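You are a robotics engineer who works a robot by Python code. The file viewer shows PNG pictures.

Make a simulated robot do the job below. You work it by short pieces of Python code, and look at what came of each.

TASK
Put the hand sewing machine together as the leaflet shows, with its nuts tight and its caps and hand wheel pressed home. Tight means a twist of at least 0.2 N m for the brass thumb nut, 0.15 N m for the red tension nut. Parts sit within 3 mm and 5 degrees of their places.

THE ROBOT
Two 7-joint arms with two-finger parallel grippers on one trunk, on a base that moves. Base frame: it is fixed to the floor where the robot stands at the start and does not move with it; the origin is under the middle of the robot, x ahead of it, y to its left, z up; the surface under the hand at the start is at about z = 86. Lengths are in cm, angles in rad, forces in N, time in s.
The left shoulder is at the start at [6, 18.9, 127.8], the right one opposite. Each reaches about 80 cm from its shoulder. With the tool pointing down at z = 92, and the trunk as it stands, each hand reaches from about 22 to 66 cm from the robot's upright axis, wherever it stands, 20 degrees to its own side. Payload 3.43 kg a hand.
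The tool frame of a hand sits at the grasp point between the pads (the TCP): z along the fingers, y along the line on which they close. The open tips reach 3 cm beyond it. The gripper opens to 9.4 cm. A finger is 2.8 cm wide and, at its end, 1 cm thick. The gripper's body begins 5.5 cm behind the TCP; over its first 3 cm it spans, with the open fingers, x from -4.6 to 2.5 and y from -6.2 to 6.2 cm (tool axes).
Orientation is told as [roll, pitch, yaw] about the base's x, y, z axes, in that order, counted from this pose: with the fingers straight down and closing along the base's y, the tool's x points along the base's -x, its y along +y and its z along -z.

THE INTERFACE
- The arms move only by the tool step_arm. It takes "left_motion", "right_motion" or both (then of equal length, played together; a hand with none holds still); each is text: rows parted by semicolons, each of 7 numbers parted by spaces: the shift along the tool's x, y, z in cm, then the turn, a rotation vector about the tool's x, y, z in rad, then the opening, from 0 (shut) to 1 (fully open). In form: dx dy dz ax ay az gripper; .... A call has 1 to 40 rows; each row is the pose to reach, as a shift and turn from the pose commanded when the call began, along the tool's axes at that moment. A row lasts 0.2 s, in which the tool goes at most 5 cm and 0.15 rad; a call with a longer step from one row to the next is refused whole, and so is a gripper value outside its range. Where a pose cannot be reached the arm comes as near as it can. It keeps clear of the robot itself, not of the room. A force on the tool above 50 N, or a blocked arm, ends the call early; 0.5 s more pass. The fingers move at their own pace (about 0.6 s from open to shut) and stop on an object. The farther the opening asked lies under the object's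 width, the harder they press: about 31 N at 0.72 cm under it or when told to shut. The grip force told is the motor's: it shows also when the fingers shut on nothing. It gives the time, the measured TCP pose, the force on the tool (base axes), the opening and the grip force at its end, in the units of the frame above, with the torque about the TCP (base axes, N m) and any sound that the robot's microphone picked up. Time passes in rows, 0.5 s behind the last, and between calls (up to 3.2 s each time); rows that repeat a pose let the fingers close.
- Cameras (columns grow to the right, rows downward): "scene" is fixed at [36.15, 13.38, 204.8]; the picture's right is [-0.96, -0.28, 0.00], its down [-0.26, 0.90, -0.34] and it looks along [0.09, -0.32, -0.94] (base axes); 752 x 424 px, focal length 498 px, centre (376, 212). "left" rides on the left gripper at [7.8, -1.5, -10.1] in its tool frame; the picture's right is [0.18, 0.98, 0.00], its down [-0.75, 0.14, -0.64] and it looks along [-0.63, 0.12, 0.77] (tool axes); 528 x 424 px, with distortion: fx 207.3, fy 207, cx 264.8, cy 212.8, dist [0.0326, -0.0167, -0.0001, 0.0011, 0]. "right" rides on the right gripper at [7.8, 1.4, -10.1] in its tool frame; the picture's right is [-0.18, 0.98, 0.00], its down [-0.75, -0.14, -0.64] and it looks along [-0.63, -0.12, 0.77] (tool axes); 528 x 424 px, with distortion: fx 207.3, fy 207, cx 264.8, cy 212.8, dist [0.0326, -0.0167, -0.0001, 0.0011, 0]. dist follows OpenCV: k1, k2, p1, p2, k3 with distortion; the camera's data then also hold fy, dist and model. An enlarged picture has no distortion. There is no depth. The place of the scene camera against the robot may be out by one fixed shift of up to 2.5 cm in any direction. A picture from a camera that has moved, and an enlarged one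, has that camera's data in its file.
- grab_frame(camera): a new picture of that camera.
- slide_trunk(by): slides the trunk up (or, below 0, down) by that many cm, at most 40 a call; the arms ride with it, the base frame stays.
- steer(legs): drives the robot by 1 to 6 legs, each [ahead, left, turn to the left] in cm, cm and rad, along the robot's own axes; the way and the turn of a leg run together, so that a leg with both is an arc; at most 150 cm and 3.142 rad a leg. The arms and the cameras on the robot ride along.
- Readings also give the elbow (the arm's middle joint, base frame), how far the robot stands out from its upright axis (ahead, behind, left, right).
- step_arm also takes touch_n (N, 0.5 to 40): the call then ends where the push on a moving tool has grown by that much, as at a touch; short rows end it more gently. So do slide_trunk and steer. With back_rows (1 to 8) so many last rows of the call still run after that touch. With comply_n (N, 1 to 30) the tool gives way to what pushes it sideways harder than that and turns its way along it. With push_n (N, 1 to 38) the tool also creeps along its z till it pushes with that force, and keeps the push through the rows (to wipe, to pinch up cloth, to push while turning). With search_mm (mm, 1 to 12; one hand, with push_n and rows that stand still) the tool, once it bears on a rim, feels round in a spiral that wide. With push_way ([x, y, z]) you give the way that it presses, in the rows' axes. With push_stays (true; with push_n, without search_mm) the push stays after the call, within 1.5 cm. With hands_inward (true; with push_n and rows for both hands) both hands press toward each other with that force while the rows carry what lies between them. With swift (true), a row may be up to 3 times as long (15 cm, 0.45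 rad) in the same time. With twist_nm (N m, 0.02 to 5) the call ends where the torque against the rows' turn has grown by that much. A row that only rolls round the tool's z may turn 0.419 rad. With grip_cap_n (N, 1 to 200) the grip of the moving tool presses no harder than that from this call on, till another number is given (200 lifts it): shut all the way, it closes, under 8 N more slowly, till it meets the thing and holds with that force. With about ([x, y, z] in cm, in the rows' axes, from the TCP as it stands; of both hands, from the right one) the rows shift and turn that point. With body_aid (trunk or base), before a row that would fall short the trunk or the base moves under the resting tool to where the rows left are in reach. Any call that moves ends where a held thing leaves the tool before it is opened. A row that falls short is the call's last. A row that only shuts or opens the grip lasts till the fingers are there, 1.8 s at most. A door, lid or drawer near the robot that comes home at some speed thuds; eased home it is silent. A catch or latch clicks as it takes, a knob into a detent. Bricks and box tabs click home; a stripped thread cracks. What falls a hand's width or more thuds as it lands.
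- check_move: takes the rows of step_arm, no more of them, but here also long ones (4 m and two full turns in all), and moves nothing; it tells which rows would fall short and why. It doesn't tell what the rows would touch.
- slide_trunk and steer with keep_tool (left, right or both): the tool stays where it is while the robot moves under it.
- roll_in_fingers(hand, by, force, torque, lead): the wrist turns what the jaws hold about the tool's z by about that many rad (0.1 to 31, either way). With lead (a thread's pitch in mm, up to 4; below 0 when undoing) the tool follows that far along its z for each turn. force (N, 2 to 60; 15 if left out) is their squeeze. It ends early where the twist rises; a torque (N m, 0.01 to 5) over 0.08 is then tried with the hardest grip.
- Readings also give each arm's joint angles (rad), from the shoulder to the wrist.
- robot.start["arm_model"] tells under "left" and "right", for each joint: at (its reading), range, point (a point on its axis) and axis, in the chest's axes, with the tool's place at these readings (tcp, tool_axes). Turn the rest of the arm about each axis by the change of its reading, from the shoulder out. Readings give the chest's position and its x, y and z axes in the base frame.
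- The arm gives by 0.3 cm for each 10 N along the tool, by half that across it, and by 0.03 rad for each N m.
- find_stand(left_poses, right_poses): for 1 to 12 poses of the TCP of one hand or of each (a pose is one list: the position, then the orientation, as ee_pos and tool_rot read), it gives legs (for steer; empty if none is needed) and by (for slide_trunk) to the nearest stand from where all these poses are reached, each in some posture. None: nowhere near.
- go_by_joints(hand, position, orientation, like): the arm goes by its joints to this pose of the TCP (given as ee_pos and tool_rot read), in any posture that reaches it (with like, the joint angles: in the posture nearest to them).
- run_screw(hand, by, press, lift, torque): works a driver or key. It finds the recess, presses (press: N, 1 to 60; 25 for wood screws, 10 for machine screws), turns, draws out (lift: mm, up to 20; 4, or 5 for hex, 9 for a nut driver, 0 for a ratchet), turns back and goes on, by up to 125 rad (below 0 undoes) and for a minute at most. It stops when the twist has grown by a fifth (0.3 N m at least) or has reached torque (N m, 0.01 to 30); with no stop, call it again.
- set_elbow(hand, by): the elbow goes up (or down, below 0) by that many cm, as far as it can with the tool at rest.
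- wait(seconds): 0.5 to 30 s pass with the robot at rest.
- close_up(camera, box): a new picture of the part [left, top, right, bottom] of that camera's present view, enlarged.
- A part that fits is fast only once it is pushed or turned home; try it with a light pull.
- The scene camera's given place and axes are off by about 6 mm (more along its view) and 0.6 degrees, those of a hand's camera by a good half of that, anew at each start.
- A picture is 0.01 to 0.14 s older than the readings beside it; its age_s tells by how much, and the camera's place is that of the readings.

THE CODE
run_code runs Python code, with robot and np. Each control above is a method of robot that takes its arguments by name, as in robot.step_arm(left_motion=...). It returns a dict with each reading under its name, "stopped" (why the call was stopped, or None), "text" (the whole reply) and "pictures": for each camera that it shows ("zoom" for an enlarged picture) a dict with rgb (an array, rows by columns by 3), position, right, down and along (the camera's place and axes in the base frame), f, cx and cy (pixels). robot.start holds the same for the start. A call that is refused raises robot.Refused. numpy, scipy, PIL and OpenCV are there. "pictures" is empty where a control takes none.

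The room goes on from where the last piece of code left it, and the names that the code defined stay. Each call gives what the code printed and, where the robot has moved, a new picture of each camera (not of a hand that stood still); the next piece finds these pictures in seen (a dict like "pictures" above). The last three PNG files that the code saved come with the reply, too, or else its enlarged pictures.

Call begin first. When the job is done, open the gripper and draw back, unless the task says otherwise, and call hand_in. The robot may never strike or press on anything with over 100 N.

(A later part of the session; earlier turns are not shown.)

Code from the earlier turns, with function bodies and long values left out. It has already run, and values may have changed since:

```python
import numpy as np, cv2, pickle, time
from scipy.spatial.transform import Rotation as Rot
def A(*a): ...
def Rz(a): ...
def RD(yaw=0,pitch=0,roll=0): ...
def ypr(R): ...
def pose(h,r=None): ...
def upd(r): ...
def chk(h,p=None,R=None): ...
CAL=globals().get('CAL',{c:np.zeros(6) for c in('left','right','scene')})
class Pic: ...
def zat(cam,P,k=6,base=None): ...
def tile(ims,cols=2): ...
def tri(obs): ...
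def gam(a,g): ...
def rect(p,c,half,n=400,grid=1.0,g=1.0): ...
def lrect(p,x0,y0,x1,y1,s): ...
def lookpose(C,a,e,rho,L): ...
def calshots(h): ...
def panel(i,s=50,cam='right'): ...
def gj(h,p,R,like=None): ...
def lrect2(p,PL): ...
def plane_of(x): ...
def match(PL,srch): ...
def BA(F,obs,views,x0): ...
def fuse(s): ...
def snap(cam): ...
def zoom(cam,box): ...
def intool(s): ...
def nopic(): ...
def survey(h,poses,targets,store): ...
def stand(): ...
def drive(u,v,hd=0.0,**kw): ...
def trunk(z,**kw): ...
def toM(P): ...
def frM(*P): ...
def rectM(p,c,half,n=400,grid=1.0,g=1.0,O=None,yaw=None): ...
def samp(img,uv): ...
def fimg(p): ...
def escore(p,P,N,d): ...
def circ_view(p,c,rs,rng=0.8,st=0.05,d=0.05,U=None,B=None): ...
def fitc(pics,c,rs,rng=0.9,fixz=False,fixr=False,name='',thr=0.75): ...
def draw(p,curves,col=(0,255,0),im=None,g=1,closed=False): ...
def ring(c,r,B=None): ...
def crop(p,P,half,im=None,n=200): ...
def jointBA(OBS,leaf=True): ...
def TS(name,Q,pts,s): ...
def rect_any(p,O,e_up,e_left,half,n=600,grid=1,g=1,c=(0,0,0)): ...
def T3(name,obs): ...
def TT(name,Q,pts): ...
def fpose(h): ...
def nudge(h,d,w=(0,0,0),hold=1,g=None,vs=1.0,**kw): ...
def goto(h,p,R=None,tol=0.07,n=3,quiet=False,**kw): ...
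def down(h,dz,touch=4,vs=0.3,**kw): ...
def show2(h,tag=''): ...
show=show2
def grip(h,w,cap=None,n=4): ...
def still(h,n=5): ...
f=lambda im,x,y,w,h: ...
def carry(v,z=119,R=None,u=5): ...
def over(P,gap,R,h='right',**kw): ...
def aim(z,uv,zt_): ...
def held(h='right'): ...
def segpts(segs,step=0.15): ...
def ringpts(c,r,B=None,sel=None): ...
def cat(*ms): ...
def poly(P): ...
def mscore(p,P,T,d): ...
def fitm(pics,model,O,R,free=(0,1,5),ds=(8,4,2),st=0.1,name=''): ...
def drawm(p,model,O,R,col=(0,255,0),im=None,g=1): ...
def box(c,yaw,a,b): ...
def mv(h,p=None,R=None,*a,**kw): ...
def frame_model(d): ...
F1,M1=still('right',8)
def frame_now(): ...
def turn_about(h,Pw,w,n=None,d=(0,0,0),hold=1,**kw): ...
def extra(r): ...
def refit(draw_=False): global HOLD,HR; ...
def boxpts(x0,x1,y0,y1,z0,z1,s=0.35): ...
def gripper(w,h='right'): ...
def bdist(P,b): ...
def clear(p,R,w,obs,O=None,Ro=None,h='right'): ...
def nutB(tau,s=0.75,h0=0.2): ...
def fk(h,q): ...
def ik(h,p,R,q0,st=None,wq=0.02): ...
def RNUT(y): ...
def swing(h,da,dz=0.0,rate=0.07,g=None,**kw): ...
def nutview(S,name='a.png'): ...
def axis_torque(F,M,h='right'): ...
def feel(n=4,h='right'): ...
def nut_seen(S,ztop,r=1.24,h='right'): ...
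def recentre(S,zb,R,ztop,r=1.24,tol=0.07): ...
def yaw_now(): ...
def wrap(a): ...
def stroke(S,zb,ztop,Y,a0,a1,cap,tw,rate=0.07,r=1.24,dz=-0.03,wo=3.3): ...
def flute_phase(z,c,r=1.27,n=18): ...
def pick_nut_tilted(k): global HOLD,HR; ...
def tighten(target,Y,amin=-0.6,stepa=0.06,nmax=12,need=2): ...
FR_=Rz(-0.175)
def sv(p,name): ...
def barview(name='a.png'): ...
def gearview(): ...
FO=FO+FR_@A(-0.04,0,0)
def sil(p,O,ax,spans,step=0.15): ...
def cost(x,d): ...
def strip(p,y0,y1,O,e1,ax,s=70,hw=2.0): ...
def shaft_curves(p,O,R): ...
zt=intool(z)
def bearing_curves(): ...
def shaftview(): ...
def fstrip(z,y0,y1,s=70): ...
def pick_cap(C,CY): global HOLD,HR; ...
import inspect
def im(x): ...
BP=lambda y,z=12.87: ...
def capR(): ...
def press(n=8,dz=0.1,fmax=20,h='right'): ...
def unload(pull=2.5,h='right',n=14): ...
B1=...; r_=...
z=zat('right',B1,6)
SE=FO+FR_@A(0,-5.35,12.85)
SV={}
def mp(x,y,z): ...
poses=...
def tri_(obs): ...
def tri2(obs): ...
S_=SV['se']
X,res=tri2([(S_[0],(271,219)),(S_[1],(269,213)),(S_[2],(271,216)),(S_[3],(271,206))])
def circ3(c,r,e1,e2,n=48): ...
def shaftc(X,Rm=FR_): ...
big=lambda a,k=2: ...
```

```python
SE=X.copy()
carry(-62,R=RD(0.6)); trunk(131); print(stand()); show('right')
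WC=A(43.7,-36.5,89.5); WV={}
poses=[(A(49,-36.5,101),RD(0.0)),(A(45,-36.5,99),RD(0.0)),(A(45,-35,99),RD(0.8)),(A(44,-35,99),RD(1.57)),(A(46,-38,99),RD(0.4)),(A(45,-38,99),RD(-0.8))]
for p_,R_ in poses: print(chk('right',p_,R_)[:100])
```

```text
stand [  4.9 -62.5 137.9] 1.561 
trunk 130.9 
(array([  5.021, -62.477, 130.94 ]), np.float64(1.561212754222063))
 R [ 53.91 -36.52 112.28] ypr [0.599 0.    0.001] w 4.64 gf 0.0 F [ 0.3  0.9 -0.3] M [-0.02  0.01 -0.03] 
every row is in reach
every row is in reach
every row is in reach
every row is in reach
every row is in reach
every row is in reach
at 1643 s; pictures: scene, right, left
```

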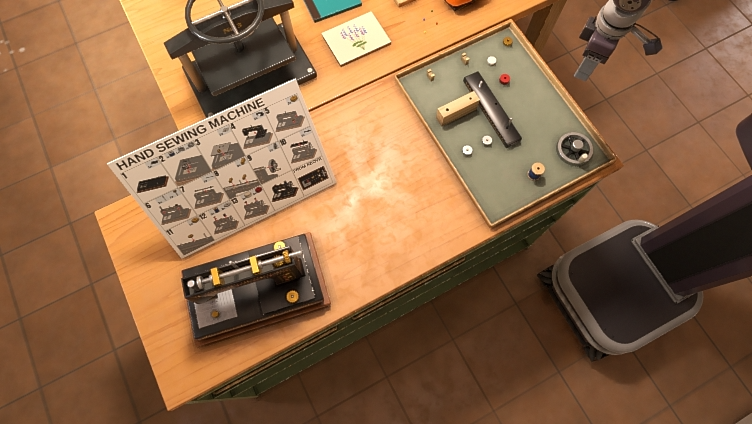

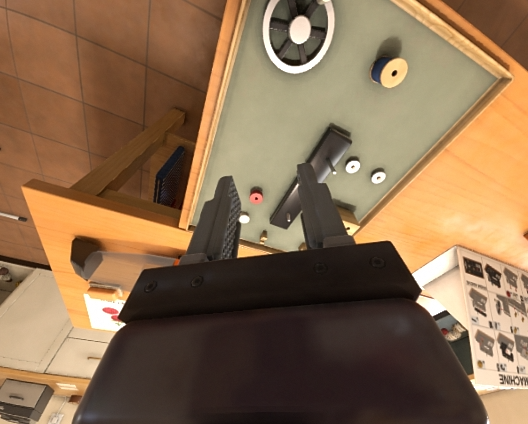

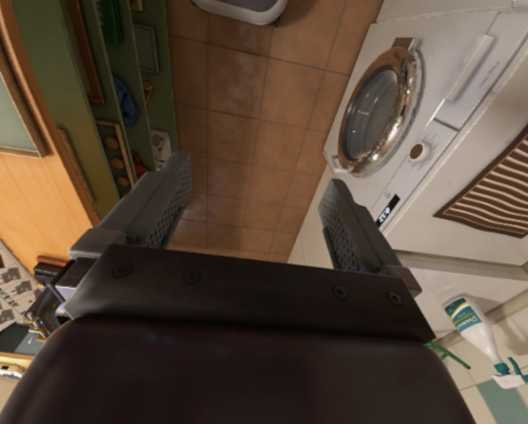

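```python
grip('right',9.4)
poses=[(A(49,-36.5,101),RD(0.0)),(A(45,-36.5,100),RD(-0.8)),(A(45,-35,100),RD(0.8)),(A(44,-35,100),RD(1.57)),(A(43,-37,100),RD(2.4)),(A(46,-34,100),RD(1.3))]
for p_,R_ in poses: print(chk('right',p_,R_)[:100])
survey('right',poses,{'w':(WC,3)},WV); print(len(WV['w']))
sv(tile([q.rgb for q in WV['w']],3),'a.png')
```

```text
grip R [ 53.94 -36.37 112.23] ypr [0.599 0.002 0.001] w 9.39 gf 0.1 F [-0.4 -0.3  0.9] M [0.   0.   0.01] 
every row is in reach
every row is in reach
every row is in reach
every row is in reach
every row is in reach
every row is in reach
6
at 1658 s; pictures: scene, right, a.png
```

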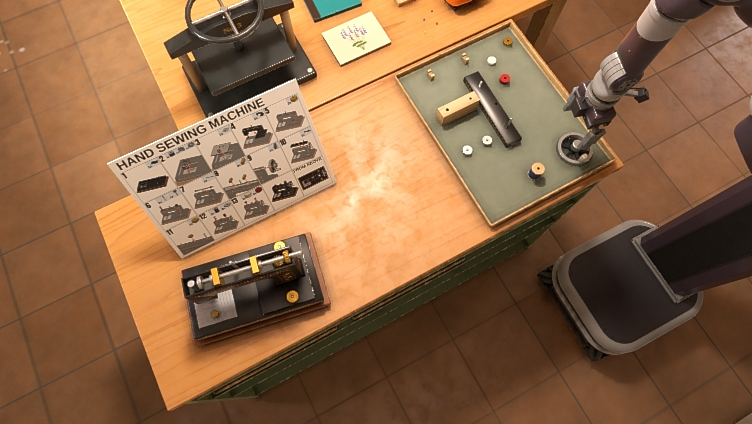

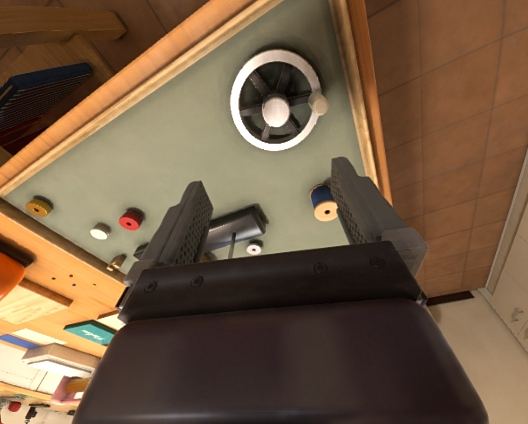

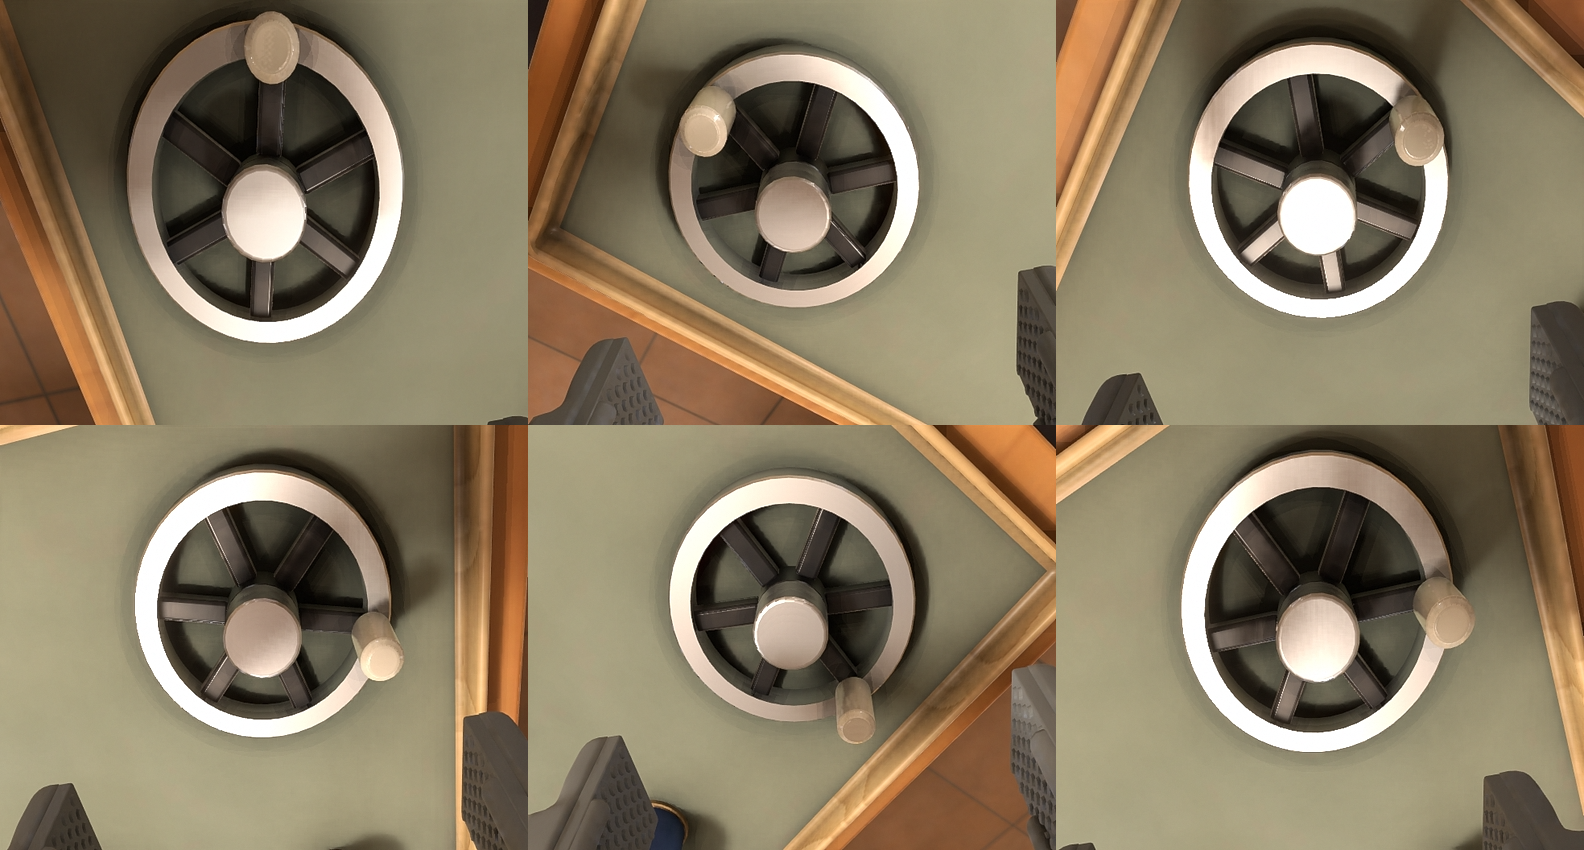

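```python
W_=WV['w']
def loc(i,x,y): return (W_[i],(x-528*(i%3),y-424*(i//3)))
hub,res=tri2([loc(0,264,215),loc(1,793,214),loc(2,1317,216),loc(3,262,638),loc(4,790,632),loc(5,1317,639)]); print('hub',hub,res)
han,res=tri2([loc(0,271,47),loc(1,704,132),loc(2,1419,139),loc(3,381,659),loc(4,856,726),loc(5,1450,620)]); print('handle',han,res)
r1=fitc(W_,hub,np.arange(1.0,1.45,0.02),name='hub'); print(r1)
r2=fitc(W_,A(hub[0],hub[1],88.0),np.arange(4.2,4.8,0.02),name='rim'); print(r2)
r3=fitc(W_,A(hub[0],hub[1],88.0),np.arange(3.3,3.9,0.02),name='rimin'); print(r3)
```

```text
hub [ 43.825 -36.486  89.576] [array([-0.1,  1.5]), array([ 0.8, -0.1]), array([ 0.5, -1.4]), array([-0.1, -1. ]), array([-0.8,  2.2]), array([-0.7, -1.3])]
handle [ 40.106 -35.494  90.636] [array([-0.5,  4. ]), array([-0.7, -1.6]), array([ 0.1, -0.5]), array([ 1. , -1.8]), array([-0.5,  1.4]), array([-0.7,  0.8])]
hub [ 43.81 -36.51  89.67   1.26   1.27   1.26   1.26   1.26   1.27   1.27   1.27   0.37   1.27   1.26   1.27   1.26   1.27   1.27   1.26   1.27   1.26   1.26
   1.27   1.27   1.26   1.27] views [0, 1, 2, 3, 4, 5] score 0.60 spread [0.03 0.03]
(array([ 43.806, -36.51 ,  89.674,   1.264,   1.266,   1.264,   1.264,   1.264,   1.266,   1.268,   1.265,   0.373,   1.265,   1.264,   1.265,   1.264,   1.265,
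         1.265,   1.265,   1.265,   1.264,   1.264,   1.266,   1.266,   1.264,   1.266]), [<Pic object at 0x7faeaa3e7070>, <Pic object at 0x7faea9f29d10>, <Pic object at 0x7faea9f2a530>, <Pic object at 0x7faeaa3c0370>, <Pic object at 0x7faea9fab250>, <Pic object at 0x7faea9fa9130>], array([[-0.06,  0.02,  0.  ],
       [-0.02,  0.  ,  0.  ],
       [ 0.04, -0.02,  0.  ],
       [ 0.  ,  0.02,  0.  ],
       [ 0.02, -0.06,  0.  ],
       [-0.04,  0.02,  0.  ]]))
rim [ 43.79 -36.51  87.79   4.47   4.47   4.47   4.47   4.92   3.69   4.47   4.47   4.47   4.47   4.47   4.47   4.47   4.47   4.47   4.47   4.47   4.47   4.47
   4.47   4.47   4.47   4.47   4.47   4.47   4.47   4.47   4.47   4.47   4.96] views [0, 1, 2, 3, 4, 5] score 0.59 spread [0.03 0.04]
(array([ 43.787, -36.507,  87.786,   4.469,   4.468,   4.468,   4.467,   4.917,   3.688,   4.468,   4.468,   4.468,   4.468,   4.468,   4.468,   4.468,   4.468,
         4.467,   4.468,   4.468,   4.468,   4.468,   4.468,   4.468,   4.468,   4.468,   4.468,   4.468,   4.468,   4.468,   4.468,   4.467,   4.962]), [<Pic object at 0x7faeaa3e7070>, <Pic object at 0x7faea9f29d10>, <Pic object at 0x7faea9f2a530>, <Pic object at 0x7faeaa3c0370>, <Pic object at 0x7faea9fab250>, <Pic object at 0x7faea9fa9130>], array([[-0.04,  0.02,  0.  ],
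       [-0.02, -0.02,  0.  ],
       [ 0.04,  0.02,  0.  ],
       [ 0.02,  0.02,  0.  ],
       [ 0.02, -0.08,  0.  ],
       [ 0.  ,  0.02,  0.  ]]))
rimin [ 43.81 -36.5   87.82   3.32   3.32   3.32   3.32   3.32   3.41   3.39   3.32   3.69   3.22   3.69   3.69   3.68   3.69   3.69   3.69   3.69   3.69   3.69
   3.69   3.69   3.69   3.69   3.69   3.69   3.68   3.69   3.69   3.69   3.69   3.69] views [0, 1, 2, 3, 4, 5] score 0.53 spread [0.03 0.04]
(array([ 43.81 , -36.503,  87.824,   3.322,   3.323,   3.323,   3.321,   3.318,   3.411,   3.389,   3.321,   3.686,   3.223,   3.687,   3.685,   3.685,   3.687,
         3.686,   3.687,   3.687,   3.686,   3.685,   3.687,   3.686,   3.687,   3.685,   3.687,   3.688,   3.685,   3.688,   3.688,   3.686,   3.686,   3.686]), [<Pic object at 0x7faeaa3e7070>, <Pic object at 0x7faea9f29d10>, <Pic object at 0x7faea9f2a530>, <Pic object at 0x7faeaa3c0370>, <Pic object at 0x7faea9fab250>, <Pic object at 0x7faea9fa9130>], array([[-0.04,  0.02,  0.  ],
       [-0.02, -0.04,  0.  ],
       [ 0.04,  0.02,  0.  ],
       [ 0.02,  0.04,  0.  ],
       [ 0.02, -0.06,  0.  ],
       [-0.02,  0.04,  0.  ]]))
at 1658 s; pictures: none, as the robot has not moved
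```

```python
WC=A(43.80,-36.51,89.66); HA=np.arctan2(han[1]-WC[1],han[0]-WC[0]); print(HA,np.hypot(*(han-WC)[:2]))
# grasp yaw: handle at -20 deg from tool x (toward tool -y)
for yw in (HA-np.pi-0.356,HA-np.pi+0.356):
    R_=RD(yw); hd_=R_.T@A(np.cos(HA),np.sin(HA),0); print(yw,np.degrees(np.arctan2(hd_[1],hd_[0])))
def RH(al):
    ez=FR_[:,1]; dn=A(0,0,-1.0); side=np.cross(ez,dn)   # tool y when x is down
    ex=np.cos(al)*dn+np.sin(al)*side
    return np.column_stack([ex,np.cross(ez,ex),ez])
Rf=RH(0.356); hd_=Rf.T@A(0,0,-1.); print('down in tool',np.degrees(np.arctan2(hd_[1],hd_[0])))
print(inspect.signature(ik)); 
q0=np.array([0.9,0.4,0.1,1.9,0,0.75,0.6])
print(ik('right',mp(0,-8,12.85),Rf,q0,(A(5,-25,130),np.pi/2)))
print(robot.start['arm_model']['right'])
```

```text
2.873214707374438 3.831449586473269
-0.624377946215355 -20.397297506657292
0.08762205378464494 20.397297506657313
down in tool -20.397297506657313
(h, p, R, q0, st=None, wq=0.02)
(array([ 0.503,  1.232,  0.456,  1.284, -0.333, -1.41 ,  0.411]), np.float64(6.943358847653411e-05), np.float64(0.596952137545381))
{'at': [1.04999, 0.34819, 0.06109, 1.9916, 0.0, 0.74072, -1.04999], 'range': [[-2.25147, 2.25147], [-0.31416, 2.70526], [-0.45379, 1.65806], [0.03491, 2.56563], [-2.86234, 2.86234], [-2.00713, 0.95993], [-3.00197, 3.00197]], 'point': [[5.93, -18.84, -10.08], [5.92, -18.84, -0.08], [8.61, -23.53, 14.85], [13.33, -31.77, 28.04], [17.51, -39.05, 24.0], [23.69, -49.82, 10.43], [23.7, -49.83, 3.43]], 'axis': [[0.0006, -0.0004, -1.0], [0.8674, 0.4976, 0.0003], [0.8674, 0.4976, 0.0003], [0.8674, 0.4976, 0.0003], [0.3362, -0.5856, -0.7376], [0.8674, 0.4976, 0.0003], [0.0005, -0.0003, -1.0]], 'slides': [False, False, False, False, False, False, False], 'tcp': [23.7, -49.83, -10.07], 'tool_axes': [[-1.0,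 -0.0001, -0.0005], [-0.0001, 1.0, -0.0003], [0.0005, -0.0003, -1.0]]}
at 1658 s; pictures: none, as the robot has not moved
```

```python
for v in (-40,-35,-30,-25,-20):
    for tz in (122,130,136):
        o1=ik('right',mp(0,-7.5,12.85),Rf,q0,(A(5,v,tz),np.pi/2)); o2=ik('right',mp(0,-16,12.85),Rf,q0,(A(5,v,tz),np.pi/2))
        print(v,tz,o1[0].round(2),round(o1[1],2),round(o1[2],2),'|',o2[0].round(2),round(o2[2],2))
YW=HA-np.pi-0.356; RG=RD(YW)
mv('right',A(WC[0],WC[1],99),RG,g=4.0/9.4)
goto('right',A(WC[0],WC[1],94.2),RG,vs=1.0)
def wheelc(c,Rw,ha=0.0):
    # c: centre of inner (bore) face, Rw: columns x (to handle), y, z (outward)
    ex,ey,ez=Rw.T
    return [circ3(c+3.21*ez,1.27,ex,ey),circ3(c+1.35*ez,4.47,ex,ey,96),circ3(c+1.35*ez,3.69,ex,ey,96),circ3(c+4.17*ez+3.83*ex,0.6,ex,ey)]
W0=A(WC[0],WC[1],86.45)
z=zat('right',WC,3); sv(big(draw(z,wheelc(W0,Rz(HA)))),'a.png')
```

```text
-40 122 [ 0.36  1.44  0.06  0.91 -0.25 -0.86  0.52] 0.0 0.51 | [ 0.4   1.12  0.32  1.3  -0.24 -1.18  0.45] 0.77
-40 130 [ 0.36  1.81 -0.05  0.57 -0.27 -0.77  0.55] 0.0 0.4 | [ 0.4   1.4   0.27  1.11 -0.24 -1.21  0.44] 0.72
-40 136 [ 0.36  2.11 -0.22  0.34 -0.29 -0.64  0.58] 1.84 0.24 | [ 0.4   1.65  0.17  0.92 -0.24 -1.18  0.45] 0.62
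-35 122 [ 0.4   1.24  0.21  1.16 -0.26 -1.06  0.48] 0.0 0.66 | [ 0.45  0.99  0.46  1.44 -0.28 -1.33  0.43] 0.68
-35 130 [ 0.4   1.53  0.14  0.95 -0.26 -1.06  0.48] 0.0 0.59 | [ 0.45  1.26  0.42  1.25 -0.28 -1.37  0.41] 0.64
-35 136 [ 0.4   1.83  0.02  0.69 -0.27 -0.99  0.51] 0.0 0.48 | [ 0.45  1.51  0.33  1.08 -0.28 -1.36  0.42] 0.65
-30 122 [ 0.44  1.1   0.35  1.33 -0.29 -1.22  0.46] 0.0 0.79 | [ 0.51  0.87  0.61  1.53 -0.34 -1.45  0.4 ] 0.56
-30 130 [ 0.44  1.37  0.29  1.14 -0.28 -1.25  0.45] 0.0 0.75 | [ 0.51  1.15  0.58  1.34 -0.33 -1.5   0.38] 0.51
-30 136 [ 0.44  1.62  0.2   0.96 -0.29 -1.22  0.46] 0.0 0.65 | [ 0.51  1.39  0.5   1.18 -0.33 -1.5   0.38] 0.51
-25 122 [ 0.5   0.97  0.48  1.46 -0.33 -1.35  0.43] 0.0 0.65 | [ 0.59  0.74  0.8   1.58 -0.41 -1.55  0.37] 0.46
-25 130 [ 0.5   1.24  0.44  1.27 -0.33 -1.4   0.42] 0.0 0.61 | [ 0.59  1.02  0.8   1.35 -0.41 -1.59  0.35] 0.41
-25 136 [ 0.5   1.49  0.36  1.11 -0.33 -1.39  0.42] 0.0 0.62 | [ 0.59  1.28  0.71  1.19 -0.41 -1.6   0.34] 0.4
-20 122 [ 0.57  0.85  0.63  1.55 -0.4  -1.47  0.4 ] 0.0 0.54 | [ 0.69  0.6   1.01  1.58 -0.52 -1.61  0.33] 0.4
-20 130 [ 0.57  1.13  0.61  1.35 -0.39 -1.52  0.38] 0.0 0.49 | [ 0.69  0.89  1.03  1.31 -0.52 -1.66  0.31] 0.35
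-20 136 [ 0.57  1.38  0.52  1.19 -0.39 -1.52  0.38] 0.0 0.49 | [ 0.69  1.16  0.94  1.15 -0.52 -1.67  0.3 ] 0.34
 R [ 44.01 -36.43  99.07] ypr [-0.623  0.005  0.001] w 4.05 gf 0.0 F [ 0.2 -0.1 -0.3] M [-0.    0.01  0.  ] 
goto [ 43.74 -36.5   94.22] err [ 0.06 -0.01 -0.02] [ 0.001 -0.001 -0.003]
at 1663 s; pictures: scene, right, a.png
```

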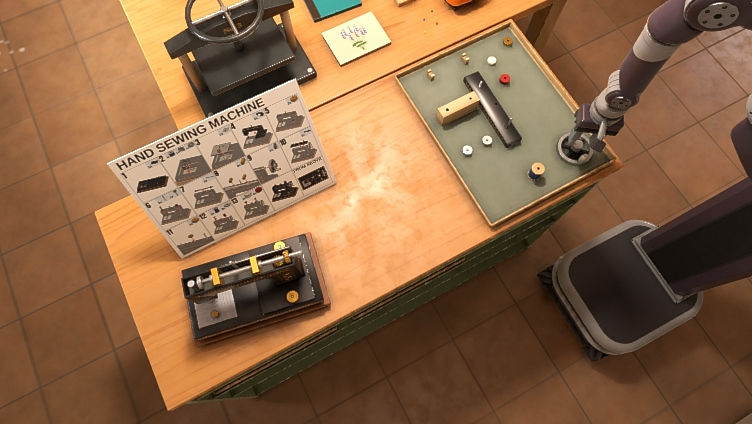

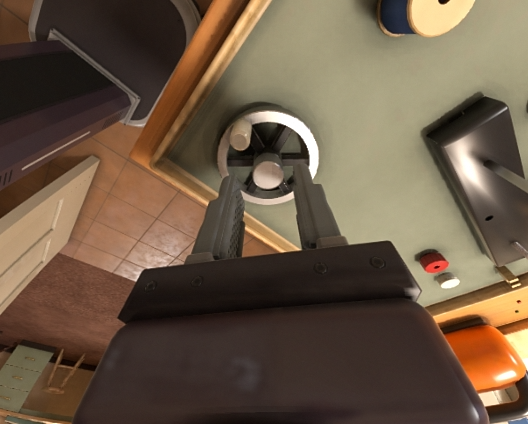

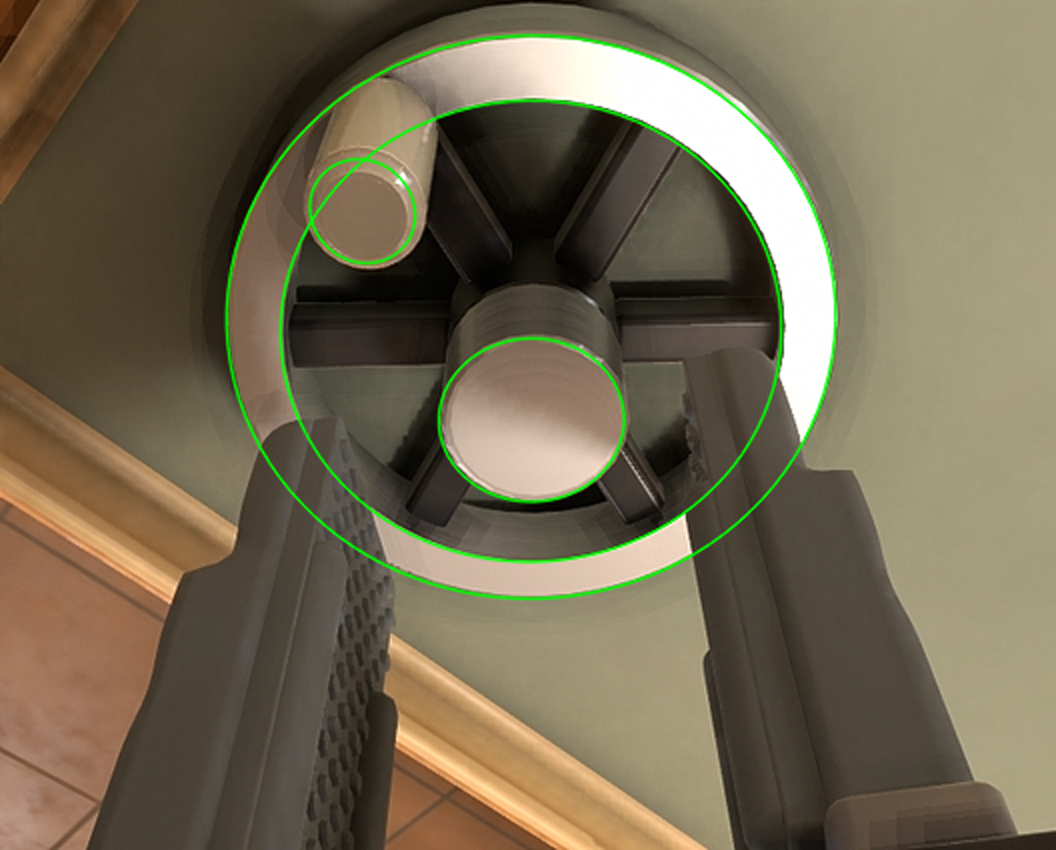

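```python
goto('right',A(WC[0],WC[1],91.8),RG,vs=0.5,tol=0.05)
st=down('right',pose('right')[0][2]-91.0,touch=4,vs=0.1)
MW=cat(ringpts(A(0,0,3.21),1.27),ringpts(A(0,0,1.35),4.47),ringpts(A(0,0,1.35),3.69))
za=zat('right',WC,3); ow,rw=fitm([za],MW,W0,Rz(HA),free=(0,1),ds=(6,3,2)); pa,Ra=za.tp; print('in tool',Ra.T@(ow-pa))
F0,M0=still('right',5); print(F0,M0)
sv(big(drawm(za,MW,ow,rw)),'a.png')
```

```text
goto [ 43.82 -36.51  91.76] err [-0.02  0.    0.04] [0.003 0.005 0.   ]
 R [ 43.8  -36.4   91.02] ypr [-0.625 -0.004  0.   ] w 4.05 gf 0.0 F [ 0.6  0.4 -0.4] M [-0.04  0.03  0.01] 
 O [ 43.78 -36.44  86.45] turn [0. 0. 0.] score 0.49
in tool [ 0.    -0.022  4.55 ]
[-0.922  0.199 -0.5  ] [ 0.    -0.014  0.   ]
at 1670 s; pictures: scene, right, a.png
```

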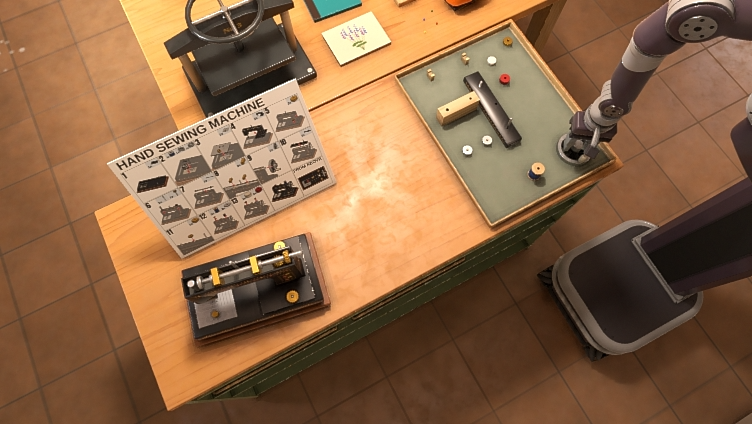

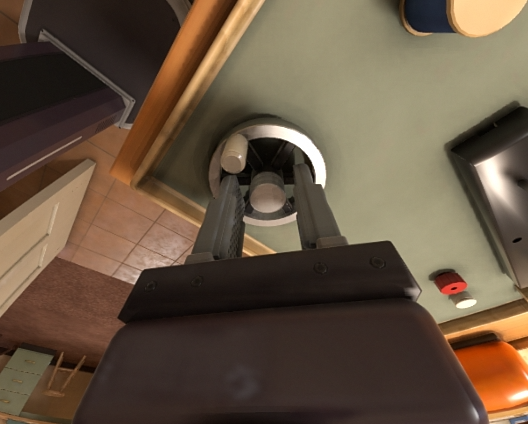

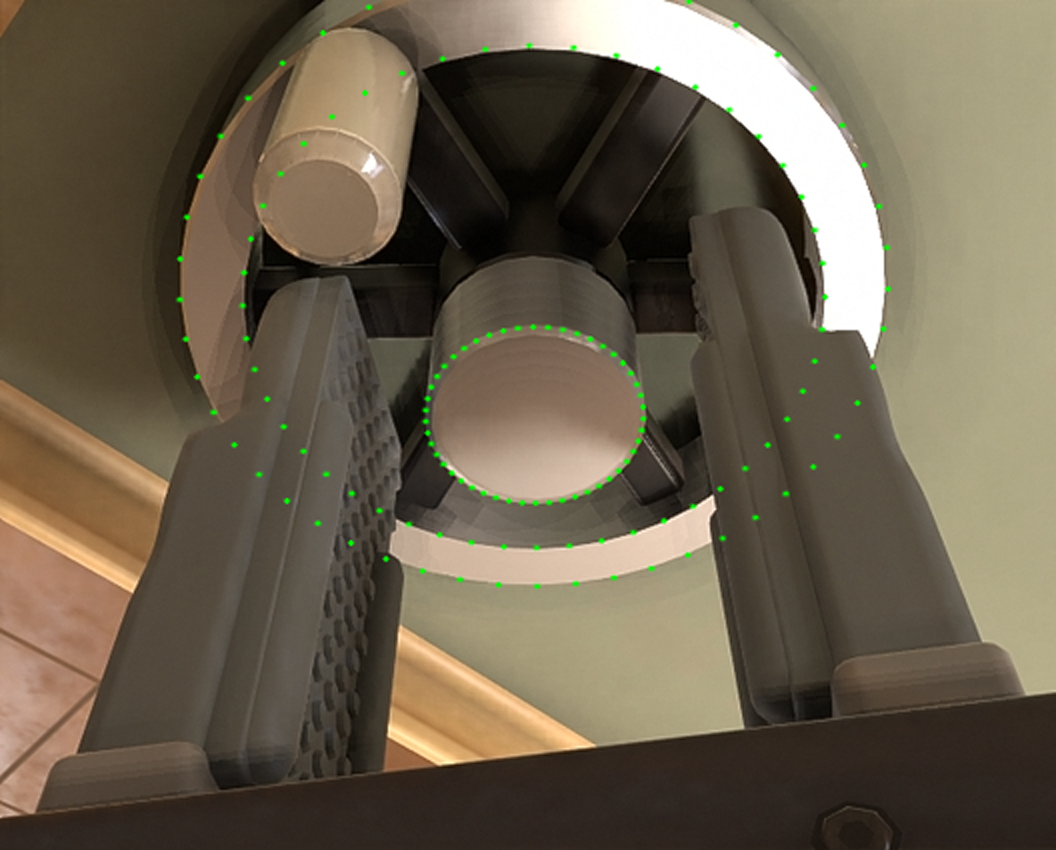

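```python
nudge('right',[0,0,-0.12],vs=0.1)
grip('right',0,cap=200); pg,Rg=fpose('right')
nudge('right',[0,0,1.5],vs=0.15); F1,M1=still('right',6); print(F1,M1); show('right')
owt=Rg.T@(A(ow[0],ow[1],86.45)-pg); rwt=Rg.T@rw
def see_wheel(owt,rwt,free=(0,1,3,4)):
    p_,R_=fpose('right'); zt=intool(zat('right',p_+R_@(owt+rwt@A(0,0,2.0)),2.6))
    o_,r_=fitm([zt],MW,owt,rwt,free=free,ds=(6,3,2)); print('wheel in tool',o_.round(2),'axis',r_[:,2].round(3))
    return o_,r_,zt
o_,r_,zt=see_wheel(owt,rwt); print(owt,rwt)
sv(big(drawm(zt,MW,o_,r_)),'a.png')
```

```text
grip R [ 43.79 -36.59  90.99] ypr [-0.625 -0.004  0.   ] w 2.52 gf 30.8 F [ 0.1  0.6 -0.1] M [-0.04 -0.   -0.03] 
Traceback (most recent call last):
  File "code154", line 2, in <module>
    grip('right',0,cap=200); pg,Rg=fpose('right')
                                   ~~~~~^^^^^^^^^
IndexError: only integers, slices (`:`), ellipsis (`...`), numpy.newaxis (`None`) and integer or boolean arrays are valid indices
at 1672 s; pictures: scene, right
```

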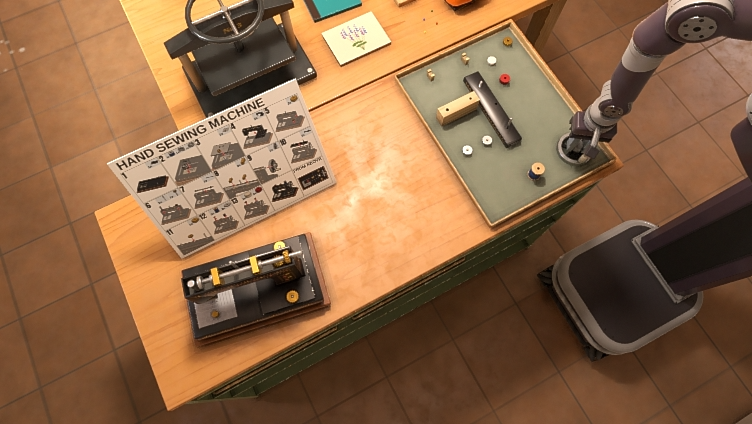

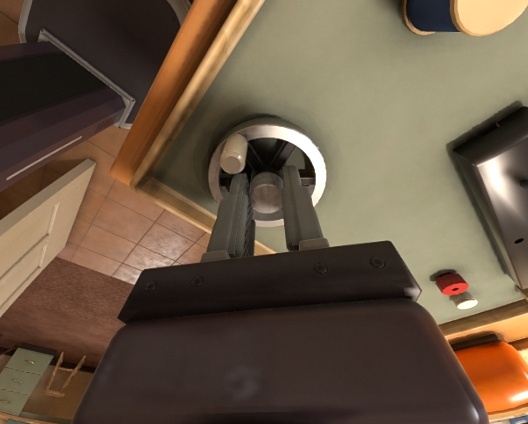

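```python
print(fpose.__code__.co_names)
import dis
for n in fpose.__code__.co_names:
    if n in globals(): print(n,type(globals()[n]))
new=['F0','M0','W0','SE','HA','RH','q0','Rf','X','W_','MB','MW','RG','YW','WC','WV','SV','RK','RC','BP','B1','B2','C2','P4','press','unload','big','loc','hub','han','r1','r2','r3','mp','im','ks','circ3','S_','poses','d','o','z','st','r','p','pts','res']
import types
def names(co):
    s=set(co.co_names)
    for c in co.co_consts:
        if isinstance(c,types.CodeType): s|=names(c)
    return s
for k,f in list(globals().items()):
    fs=[f] if isinstance(f,types.FunctionType) else ([m for m in vars(f).values() if isinstance(m,types.FunctionType)] if isinstance(f,type) and f.__module__==fpose.__module__ else [])
    for g_ in fs:
        if g_.__globals__ is globals():
            u=[i.argval for i in dis.get_instructions(g_) if i.opname=='LOAD_GLOBAL' and i.argval in new]
            if u: print(k,g_.__name__,set(u),g_.__code__.co_filename)
```

```text
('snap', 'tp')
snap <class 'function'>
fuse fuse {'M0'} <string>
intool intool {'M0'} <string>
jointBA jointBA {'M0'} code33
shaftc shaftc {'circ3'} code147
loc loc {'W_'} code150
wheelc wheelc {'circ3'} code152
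at 1672 s; pictures: none, as the robot has not moved
```

```python
dis.dis(fuse); dis.dis(intool); print(CAL)
for n in ['jointBA']: 
    print([ (i.opname,i.argval) for i in dis.get_instructions(globals()[n]) ][:0])
print([ (k,type(v)) for k,v in vars(za).items()]); print(za.tool, za.p0, za.R0, za.tp)
```

```text
3           RESUME                   0

  4           LOAD_FAST                0 (s)
              LOAD_ATTR                0 (cam)
              LOAD_CONST               1 ('scene')
              COMPARE_OP              88 (bool(==))
              POP_JUMP_IF_TRUE        17 (to L1)
              LOAD_GLOBAL              3 (hasattr + NULL)
              LOAD_FAST                0 (s)
              LOAD_CONST               2 ('raw')
              CALL                     2
              TO_BOOL
              POP_JUMP_IF_FALSE        2 (to L2)
      L1:     LOAD_FAST                0 (s)
              RETURN_VALUE

  5   L2:     LOAD_FAST                0 (s)
              LOAD_ATTR                4 (p0)
              LOAD_FAST                0 (s)
              LOAD_ATTR                6 (R0)
              BUILD_TUPLE              2
              LOAD_FAST                0 (s)
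              STORE_ATTR               4 (raw)
              LOAD_GLOBAL             10 (M0)
              LOAD_FAST                0 (s)
              LOAD_ATTR                0 (cam)
              BINARY_SUBSCR
              UNPACK_SEQUENCE          2
              STORE_FAST_STORE_FAST   18 (m, Rm)
              LOAD_FAST                0 (s)
              LOAD_ATTR               12 (tool)
              LOAD_FAST                0 (s)
              LOAD_ATTR                0 (cam)
              BINARY_SUBSCR
              UNPACK_SEQUENCE          2
              STORE_FAST_STORE_FAST   52 (pt, Rt)

  6           LOAD_GLOBAL             14 (Rot)
              LOAD_ATTR               17 (from_matrix + NULL|self)
              LOAD_FAST                4 (Rt)
              LOAD_ATTR               18 (T)
              LOAD_FAST                0 (s)
              LOAD_ATTR                6 (R0)
              BINARY_OP                4 (@)
              LOAD_FAST                2 (Rm)
              LOAD_ATTR               18 (T)
              BINARY_OP                4 (@)
              CALL                     1
              LOAD_ATTR               21 (as_rotvec + NULL|self)
              CALL                     0
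              STORE_FAST               5 (w)

  7           LOAD_GLOBAL             22 (np)
              LOAD_ATTR               24 (linalg)
              LOAD_ATTR               27 (norm + NULL|self)
              LOAD_FAST                5 (w)
              CALL                     1
              LOAD_CONST               3 (0.02)
              COMPARE_OP             148 (bool(>))
              POP_JUMP_IF_TRUE        53 (to L3)
              LOAD_GLOBAL             22 (np)
              LOAD_ATTR               24 (linalg)
              LOAD_ATTR               27 (norm + NULL|self)
              LOAD_FAST_LOAD_FAST     52 (pt, Rt)
              LOAD_FAST                1 (m)
              BINARY_OP                4 (@)
              BINARY_OP                0 (+)
              LOAD_FAST                0 (s)
              LOAD_ATTR                4 (p0)
              BINARY_OP               10 (-)
              CALL                     1
              LOAD_CONST               4 (0.6)
              COMPARE_OP             148 (bool(>))
              POP_JUMP_IF_FALSE       61 (to L4)

  8   L3:     LOAD_GLOBAL             29 (print + NULL)
              LOAD_CONST               5 ('note: camera and tool readings differ')
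              CALL                     1
              POP_TOP
              LOAD_FAST                0 (s)
              LOAD_ATTR                6 (R0)
              LOAD_FAST                2 (Rm)
              LOAD_ATTR               18 (T)
              BINARY_OP                4 (@)
              STORE_FAST_LOAD_FAST    64 (Rt, s)
              LOAD_ATTR                4 (p0)
              LOAD_FAST_LOAD_FAST     65 (Rt, m)
              BINARY_OP                4 (@)
              BINARY_OP               10 (-)
              LOAD_FAST                4 (Rt)
              BUILD_TUPLE              2
              LOAD_FAST                0 (s)
              STORE_ATTR              15 (tp)
              LOAD_FAST                0 (s)
              RETURN_VALUE

  9   L4:     LOAD_FAST                4 (Rt)
              LOAD_GLOBAL             14 (Rot)
              LOAD_ATTR               33 (from_rotvec + NULL|self)
              LOAD_CONST               6 (0.2)
              LOAD_FAST                5 (w)
              BINARY_OP                5 (*)
              CALL                     1
              LOAD_ATTR               35 (as_matrix + NULL|self)
              CALL                     0
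              BINARY_OP                4 (@)
              STORE_FAST               4 (Rt)

 10           LOAD_CONST               7 (0.5)
              LOAD_FAST                0 (s)
              LOAD_ATTR                4 (p0)
              LOAD_FAST                3 (pt)
              BINARY_OP                0 (+)
              LOAD_FAST_LOAD_FAST     65 (Rt, m)
              BINARY_OP                4 (@)
              BINARY_OP                0 (+)
              BINARY_OP                5 (*)
              LOAD_FAST                0 (s)
              STORE_ATTR               2 (p0)
              LOAD_FAST_LOAD_FAST     66 (Rt, Rm)
              BINARY_OP                4 (@)
              LOAD_FAST                0 (s)
              STORE_ATTR               3 (R0)
              LOAD_FAST                0 (s)
              LOAD_ATTR                4 (p0)
              LOAD_FAST_LOAD_FAST     65 (Rt, m)
              BINARY_OP                4 (@)
              BINARY_OP               10 (-)
              LOAD_FAST                4 (Rt)
              BUILD_TUPLE              2
              LOAD_FAST                0 (s)
              STORE_ATTR              15 (tp)
              LOAD_FAST                0 (s)
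              RETURN_VALUE
 15           RESUME                   0

 16           LOAD_CONST               1 (0)
              LOAD_CONST               0 (None)
              IMPORT_NAME              0 (copy)
              STORE_FAST_LOAD_FAST    17 (copy, copy)
              LOAD_ATTR                1 (copy + NULL|self)
              LOAD_FAST                0 (s)
              CALL                     1
              STORE_FAST               2 (q)
              LOAD_GLOBAL              2 (M0)
              LOAD_FAST                0 (s)
              LOAD_ATTR                4 (cam)
              BINARY_SUBSCR
              UNPACK_SEQUENCE          2
              LOAD_FAST                2 (q)
              STORE_ATTR               3 (p0)
              LOAD_FAST                2 (q)
              STORE_ATTR               4 (R0)
              LOAD_FAST                2 (q)
              RETURN_VALUE
{'left': array([ 0.329, -0.252,  0.411,  0.005,  0.004, -0.002]), 'right': array([-0.149, -0.258, -0.745,  0.001, -0.001, -0.002]), 'scene': array([-0.204,  0.115,  1.489, -0.007, -0.009, -0.006])}
[]
[('cam', <class 'str'>), ('rgb', <class 'numpy.ndarray'>), ('f', <class 'float'>), ('fy', <class 'float'>), ('cx', <class 'float'>), ('cy', <class 'float'>), ('dist', <class 'NoneType'>), ('R0', <class 'numpy.ndarray'>), ('p0', <class 'numpy.ndarray'>), ('tool', <class 'dict'>), ('raw', <class 'tuple'>), ('tp', <class 'tuple'>), ('fl', <class 'numpy.ndarray'>)]
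{'left': (array([-10.036, -28.031, 121.95 ]), array([[ 0.002, -1.   ,  0.003],
       [-1.   , -0.002, -0.002],
       [ 0.002, -0.003, -1.   ]])), 'right': (array([ 43.797, -36.403,  91.02 ]), array([[-0.811,  0.585,  0.003],
       [ 0.585,  0.811, -0.002],
       [-0.004,  0.   , -1.   ]]))} [ 38.298 -30.649 101.06 ] [[ 0.725  0.526  0.445]
 [ 0.689 -0.554 -0.467]
 [ 0.001  0.645 -0.764]] (array([ 43.781, -36.409,  91.   ]), array([[-0.811,  0.585,  0.003],
       [ 0.585,  0.811, -0.002],
       [-0.004, -0.   , -1.   ]]))
at 1672 s; pictures: none, as the robot has not moved
```

```python
found={}
def walk(x,dep=0):
    if isinstance(x,Pic):
        if hasattr(x,'tp') and hasattr(x,'raw') and x.cam in('left','right') and np.linalg.norm(x.p0)>50: found.setdefault(x.cam,[]).append(x)
    elif dep<4 and isinstance(x,dict):
        for v in list(x.values()): walk(v,dep+1)
    elif dep<4 and isinstance(x,(list,tuple)):
        for v in x: walk(v,dep+1)
for k,v in list(globals().items()):
    if not k.startswith('__') and k!='found': walk(v)
M0={}
for c,L in found.items():
    ms=np.array([q.tp[1].T@(q.p0-q.tp[0]) for q in L]); print(c,len(L),np.median(ms,0),ms.std(0))
    q=L[int(np.argmin(np.linalg.norm(ms-np.median(ms,0),axis=1)))]; M0[c]=(q.tp[1].T@(q.p0-q.tp[0]),q.tp[1].T@q.R0)
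print(M0)
pg,Rg=fpose('right'); print(pg)
```

```text
right 706 [  7.78   1.46 -10.09] [0. 0. 0.]
left 66 [  7.78  -1.46 -10.09] [0. 0. 0.]
{'right': (array([  7.78,   1.46, -10.09]), array([[-0.185, -0.753, -0.631],
       [ 0.983, -0.142, -0.118],
       [-0.   , -0.642,  0.766]])), 'left': (array([  7.78,  -1.46, -10.09]), array([[ 0.184, -0.754, -0.631],
       [ 0.983,  0.141,  0.118],
       [ 0.   , -0.642,  0.767]]))}
[ 43.765 -36.591  90.975]
at 1672 s; pictures: none, as the robot has not moved
```

```python
used=set()
def gl(co):
    s={i.argval for i in dis.get_instructions(co) if i.opname=='LOAD_GLOBAL'}
    for c in co.co_consts:
        if isinstance(c,types.CodeType): s|=gl(c)
    return s
for k,f in list(globals().items()):
    fs=[f] if isinstance(f,types.FunctionType) else ([m for m in vars(f).values() if isinstance(m,types.FunctionType)] if isinstance(f,type) else [])
    for g_ in fs:
        if g_.__globals__ is globals(): used|=gl(g_.__code__)
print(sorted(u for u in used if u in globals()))
nudge('right',[0,0,1.5],vs=0.15); Fw,Mw=still('right',6); print(Fw,Mw); show('right')
owt=Rg.T@(A(ow[0],ow[1],86.45)-pg); rwt=Rg.T@rw
def see_wheel(owt,rwt,free=(0,1,3,4)):
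    p_,R_=fpose('right'); zt=intool(zat('right',p_+R_@(owt+rwt@A(0,0,2.0)),2.6))
    o_,r_=fitm([zt],MW,owt,rwt,free=free,ds=(6,3,2)); print('wheel in tool',o_.round(2),'axis',r_[:,2].round(3))
    return o_,r_,zt
o_,r_,zt=see_wheel(owt,rwt); print(owt,rwt)
sv(big(drawm(zt,MW,o_,r_)),'a.png')
```

```text
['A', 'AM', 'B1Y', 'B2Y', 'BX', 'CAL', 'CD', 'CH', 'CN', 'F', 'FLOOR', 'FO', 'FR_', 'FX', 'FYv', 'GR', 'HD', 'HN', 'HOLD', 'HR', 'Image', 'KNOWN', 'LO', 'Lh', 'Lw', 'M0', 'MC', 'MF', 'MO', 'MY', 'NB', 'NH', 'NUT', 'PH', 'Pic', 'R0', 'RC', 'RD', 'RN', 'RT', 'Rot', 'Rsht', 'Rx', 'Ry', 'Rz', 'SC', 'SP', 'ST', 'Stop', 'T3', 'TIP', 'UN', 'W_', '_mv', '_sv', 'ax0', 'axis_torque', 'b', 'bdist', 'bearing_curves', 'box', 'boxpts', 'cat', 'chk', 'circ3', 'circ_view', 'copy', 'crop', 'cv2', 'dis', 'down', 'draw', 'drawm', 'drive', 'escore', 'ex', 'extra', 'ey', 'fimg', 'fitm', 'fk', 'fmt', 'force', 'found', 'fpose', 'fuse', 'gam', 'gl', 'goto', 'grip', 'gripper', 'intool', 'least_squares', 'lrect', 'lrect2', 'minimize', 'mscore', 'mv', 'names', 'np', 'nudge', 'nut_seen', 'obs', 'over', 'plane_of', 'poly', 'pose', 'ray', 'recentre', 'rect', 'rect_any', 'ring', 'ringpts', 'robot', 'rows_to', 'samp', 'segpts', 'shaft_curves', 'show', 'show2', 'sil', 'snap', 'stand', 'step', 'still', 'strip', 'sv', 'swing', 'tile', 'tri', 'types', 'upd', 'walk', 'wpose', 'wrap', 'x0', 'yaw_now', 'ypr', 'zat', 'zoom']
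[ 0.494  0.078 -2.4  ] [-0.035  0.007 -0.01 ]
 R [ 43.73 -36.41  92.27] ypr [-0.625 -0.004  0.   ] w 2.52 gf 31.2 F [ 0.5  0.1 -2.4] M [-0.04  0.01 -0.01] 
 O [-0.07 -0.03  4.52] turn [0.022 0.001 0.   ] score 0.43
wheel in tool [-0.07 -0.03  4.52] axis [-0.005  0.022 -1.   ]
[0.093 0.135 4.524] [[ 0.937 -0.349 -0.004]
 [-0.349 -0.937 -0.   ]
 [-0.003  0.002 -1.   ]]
at 1676 s; pictures: scene, right, a.png
```

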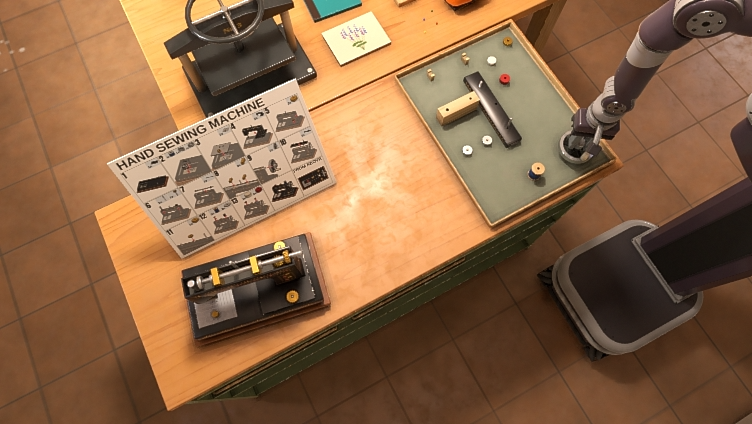

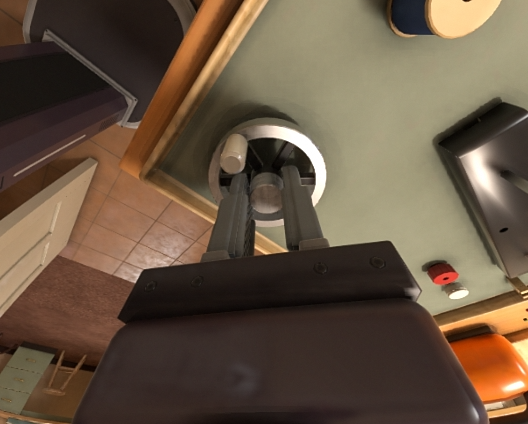

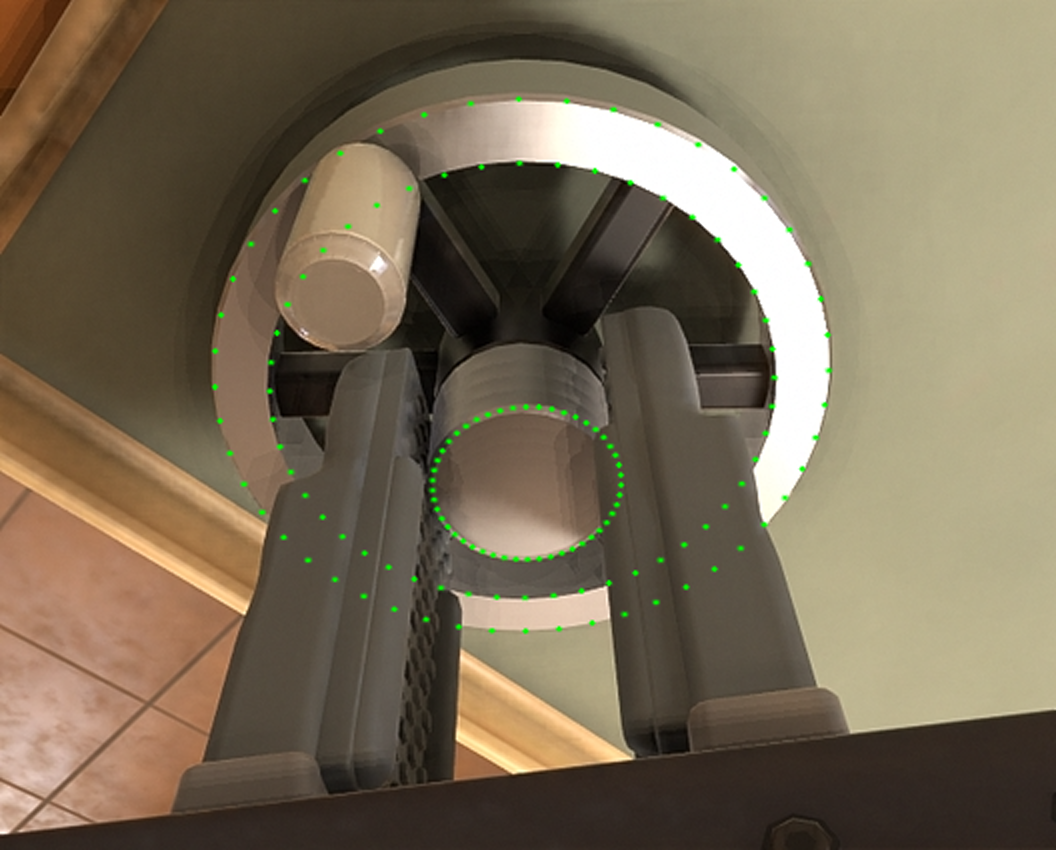

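```python
def pitchR(a): return Rot.from_rotvec(-FR_[:,0]*a).as_matrix()@Rf   # a=pi/2 -> pointing down
print(pitchR(np.pi/2)[:,2], ypr(pitchR(np.pi/2)))
p,R_=pose('right')
mv('right',A(p[0],p[1],100),R_,vs=1.5); mv('right',A(48,-32,106),pitchR(np.pi/2),vr=0.1)
carry(-31,z=106,R=pitchR(np.pi/2)); show('right')
trunk(125); 
mv('right',A(44,8,105),pitchR(np.pi/2)); mv('right',A(44,14,105),pitchR(np.pi/4),vr=0.06,hold=2)
o1,r1_,zt1=see_wheel(o_,r_)
sv(tile([drawm(zt,MW,o_,r_),drawm(zt1,MW,o_,r_)]),'a.png')
```

```text
[-0. -0. -1.] [ 1.04  0.   -0.  ]
 R [ 43.78 -36.44 100.26] ypr [-0.625 -0.003 -0.001] w 2.52 gf 31.7 F [-0.7 -0.6 -3.1] M [ 0.01 -0.04 -0.04] 
 R [ 47.97 -32.05 106.01] ypr [ 1.04  -0.002 -0.003] w 2.52 gf 31.2 F [-0.2 -0.4 -2.1] M [-0.01  0.03 -0.01] 
stand [  5.  -30.8 129.6] 1.563 
 R [ 54.13  -4.69 105.91] ypr [1.04  0.001 0.   ] w 2.52 gf 31.4 F [-0.2 -0.4 -2.1] M [-0.    0.04 -0.02] 
trunk 125.1 
 R [ 43.96   8.02 104.75] ypr [1.04  0.001 0.   ] w 2.52 gf 30.5 F [-0.4 -0.1 -3.5] M [-0.02 -0.01  0.  ] 
 R [ 44.01  13.81 105.23] ypr [ 0.911 -0.727  0.333] w 2.52 gf 31.3 F [-0.1 -0.1 -2.9] M [-0.06 -0.    0.01] 
 O [-0.05 -0.01  4.52] turn [-0.015  0.011  0.   ] score 0.52
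wheel in tool [-0.05 -0.01  4.52] axis [-0.016  0.007 -1.   ]
at 1691 s; pictures: scene, right, left, a.png
```

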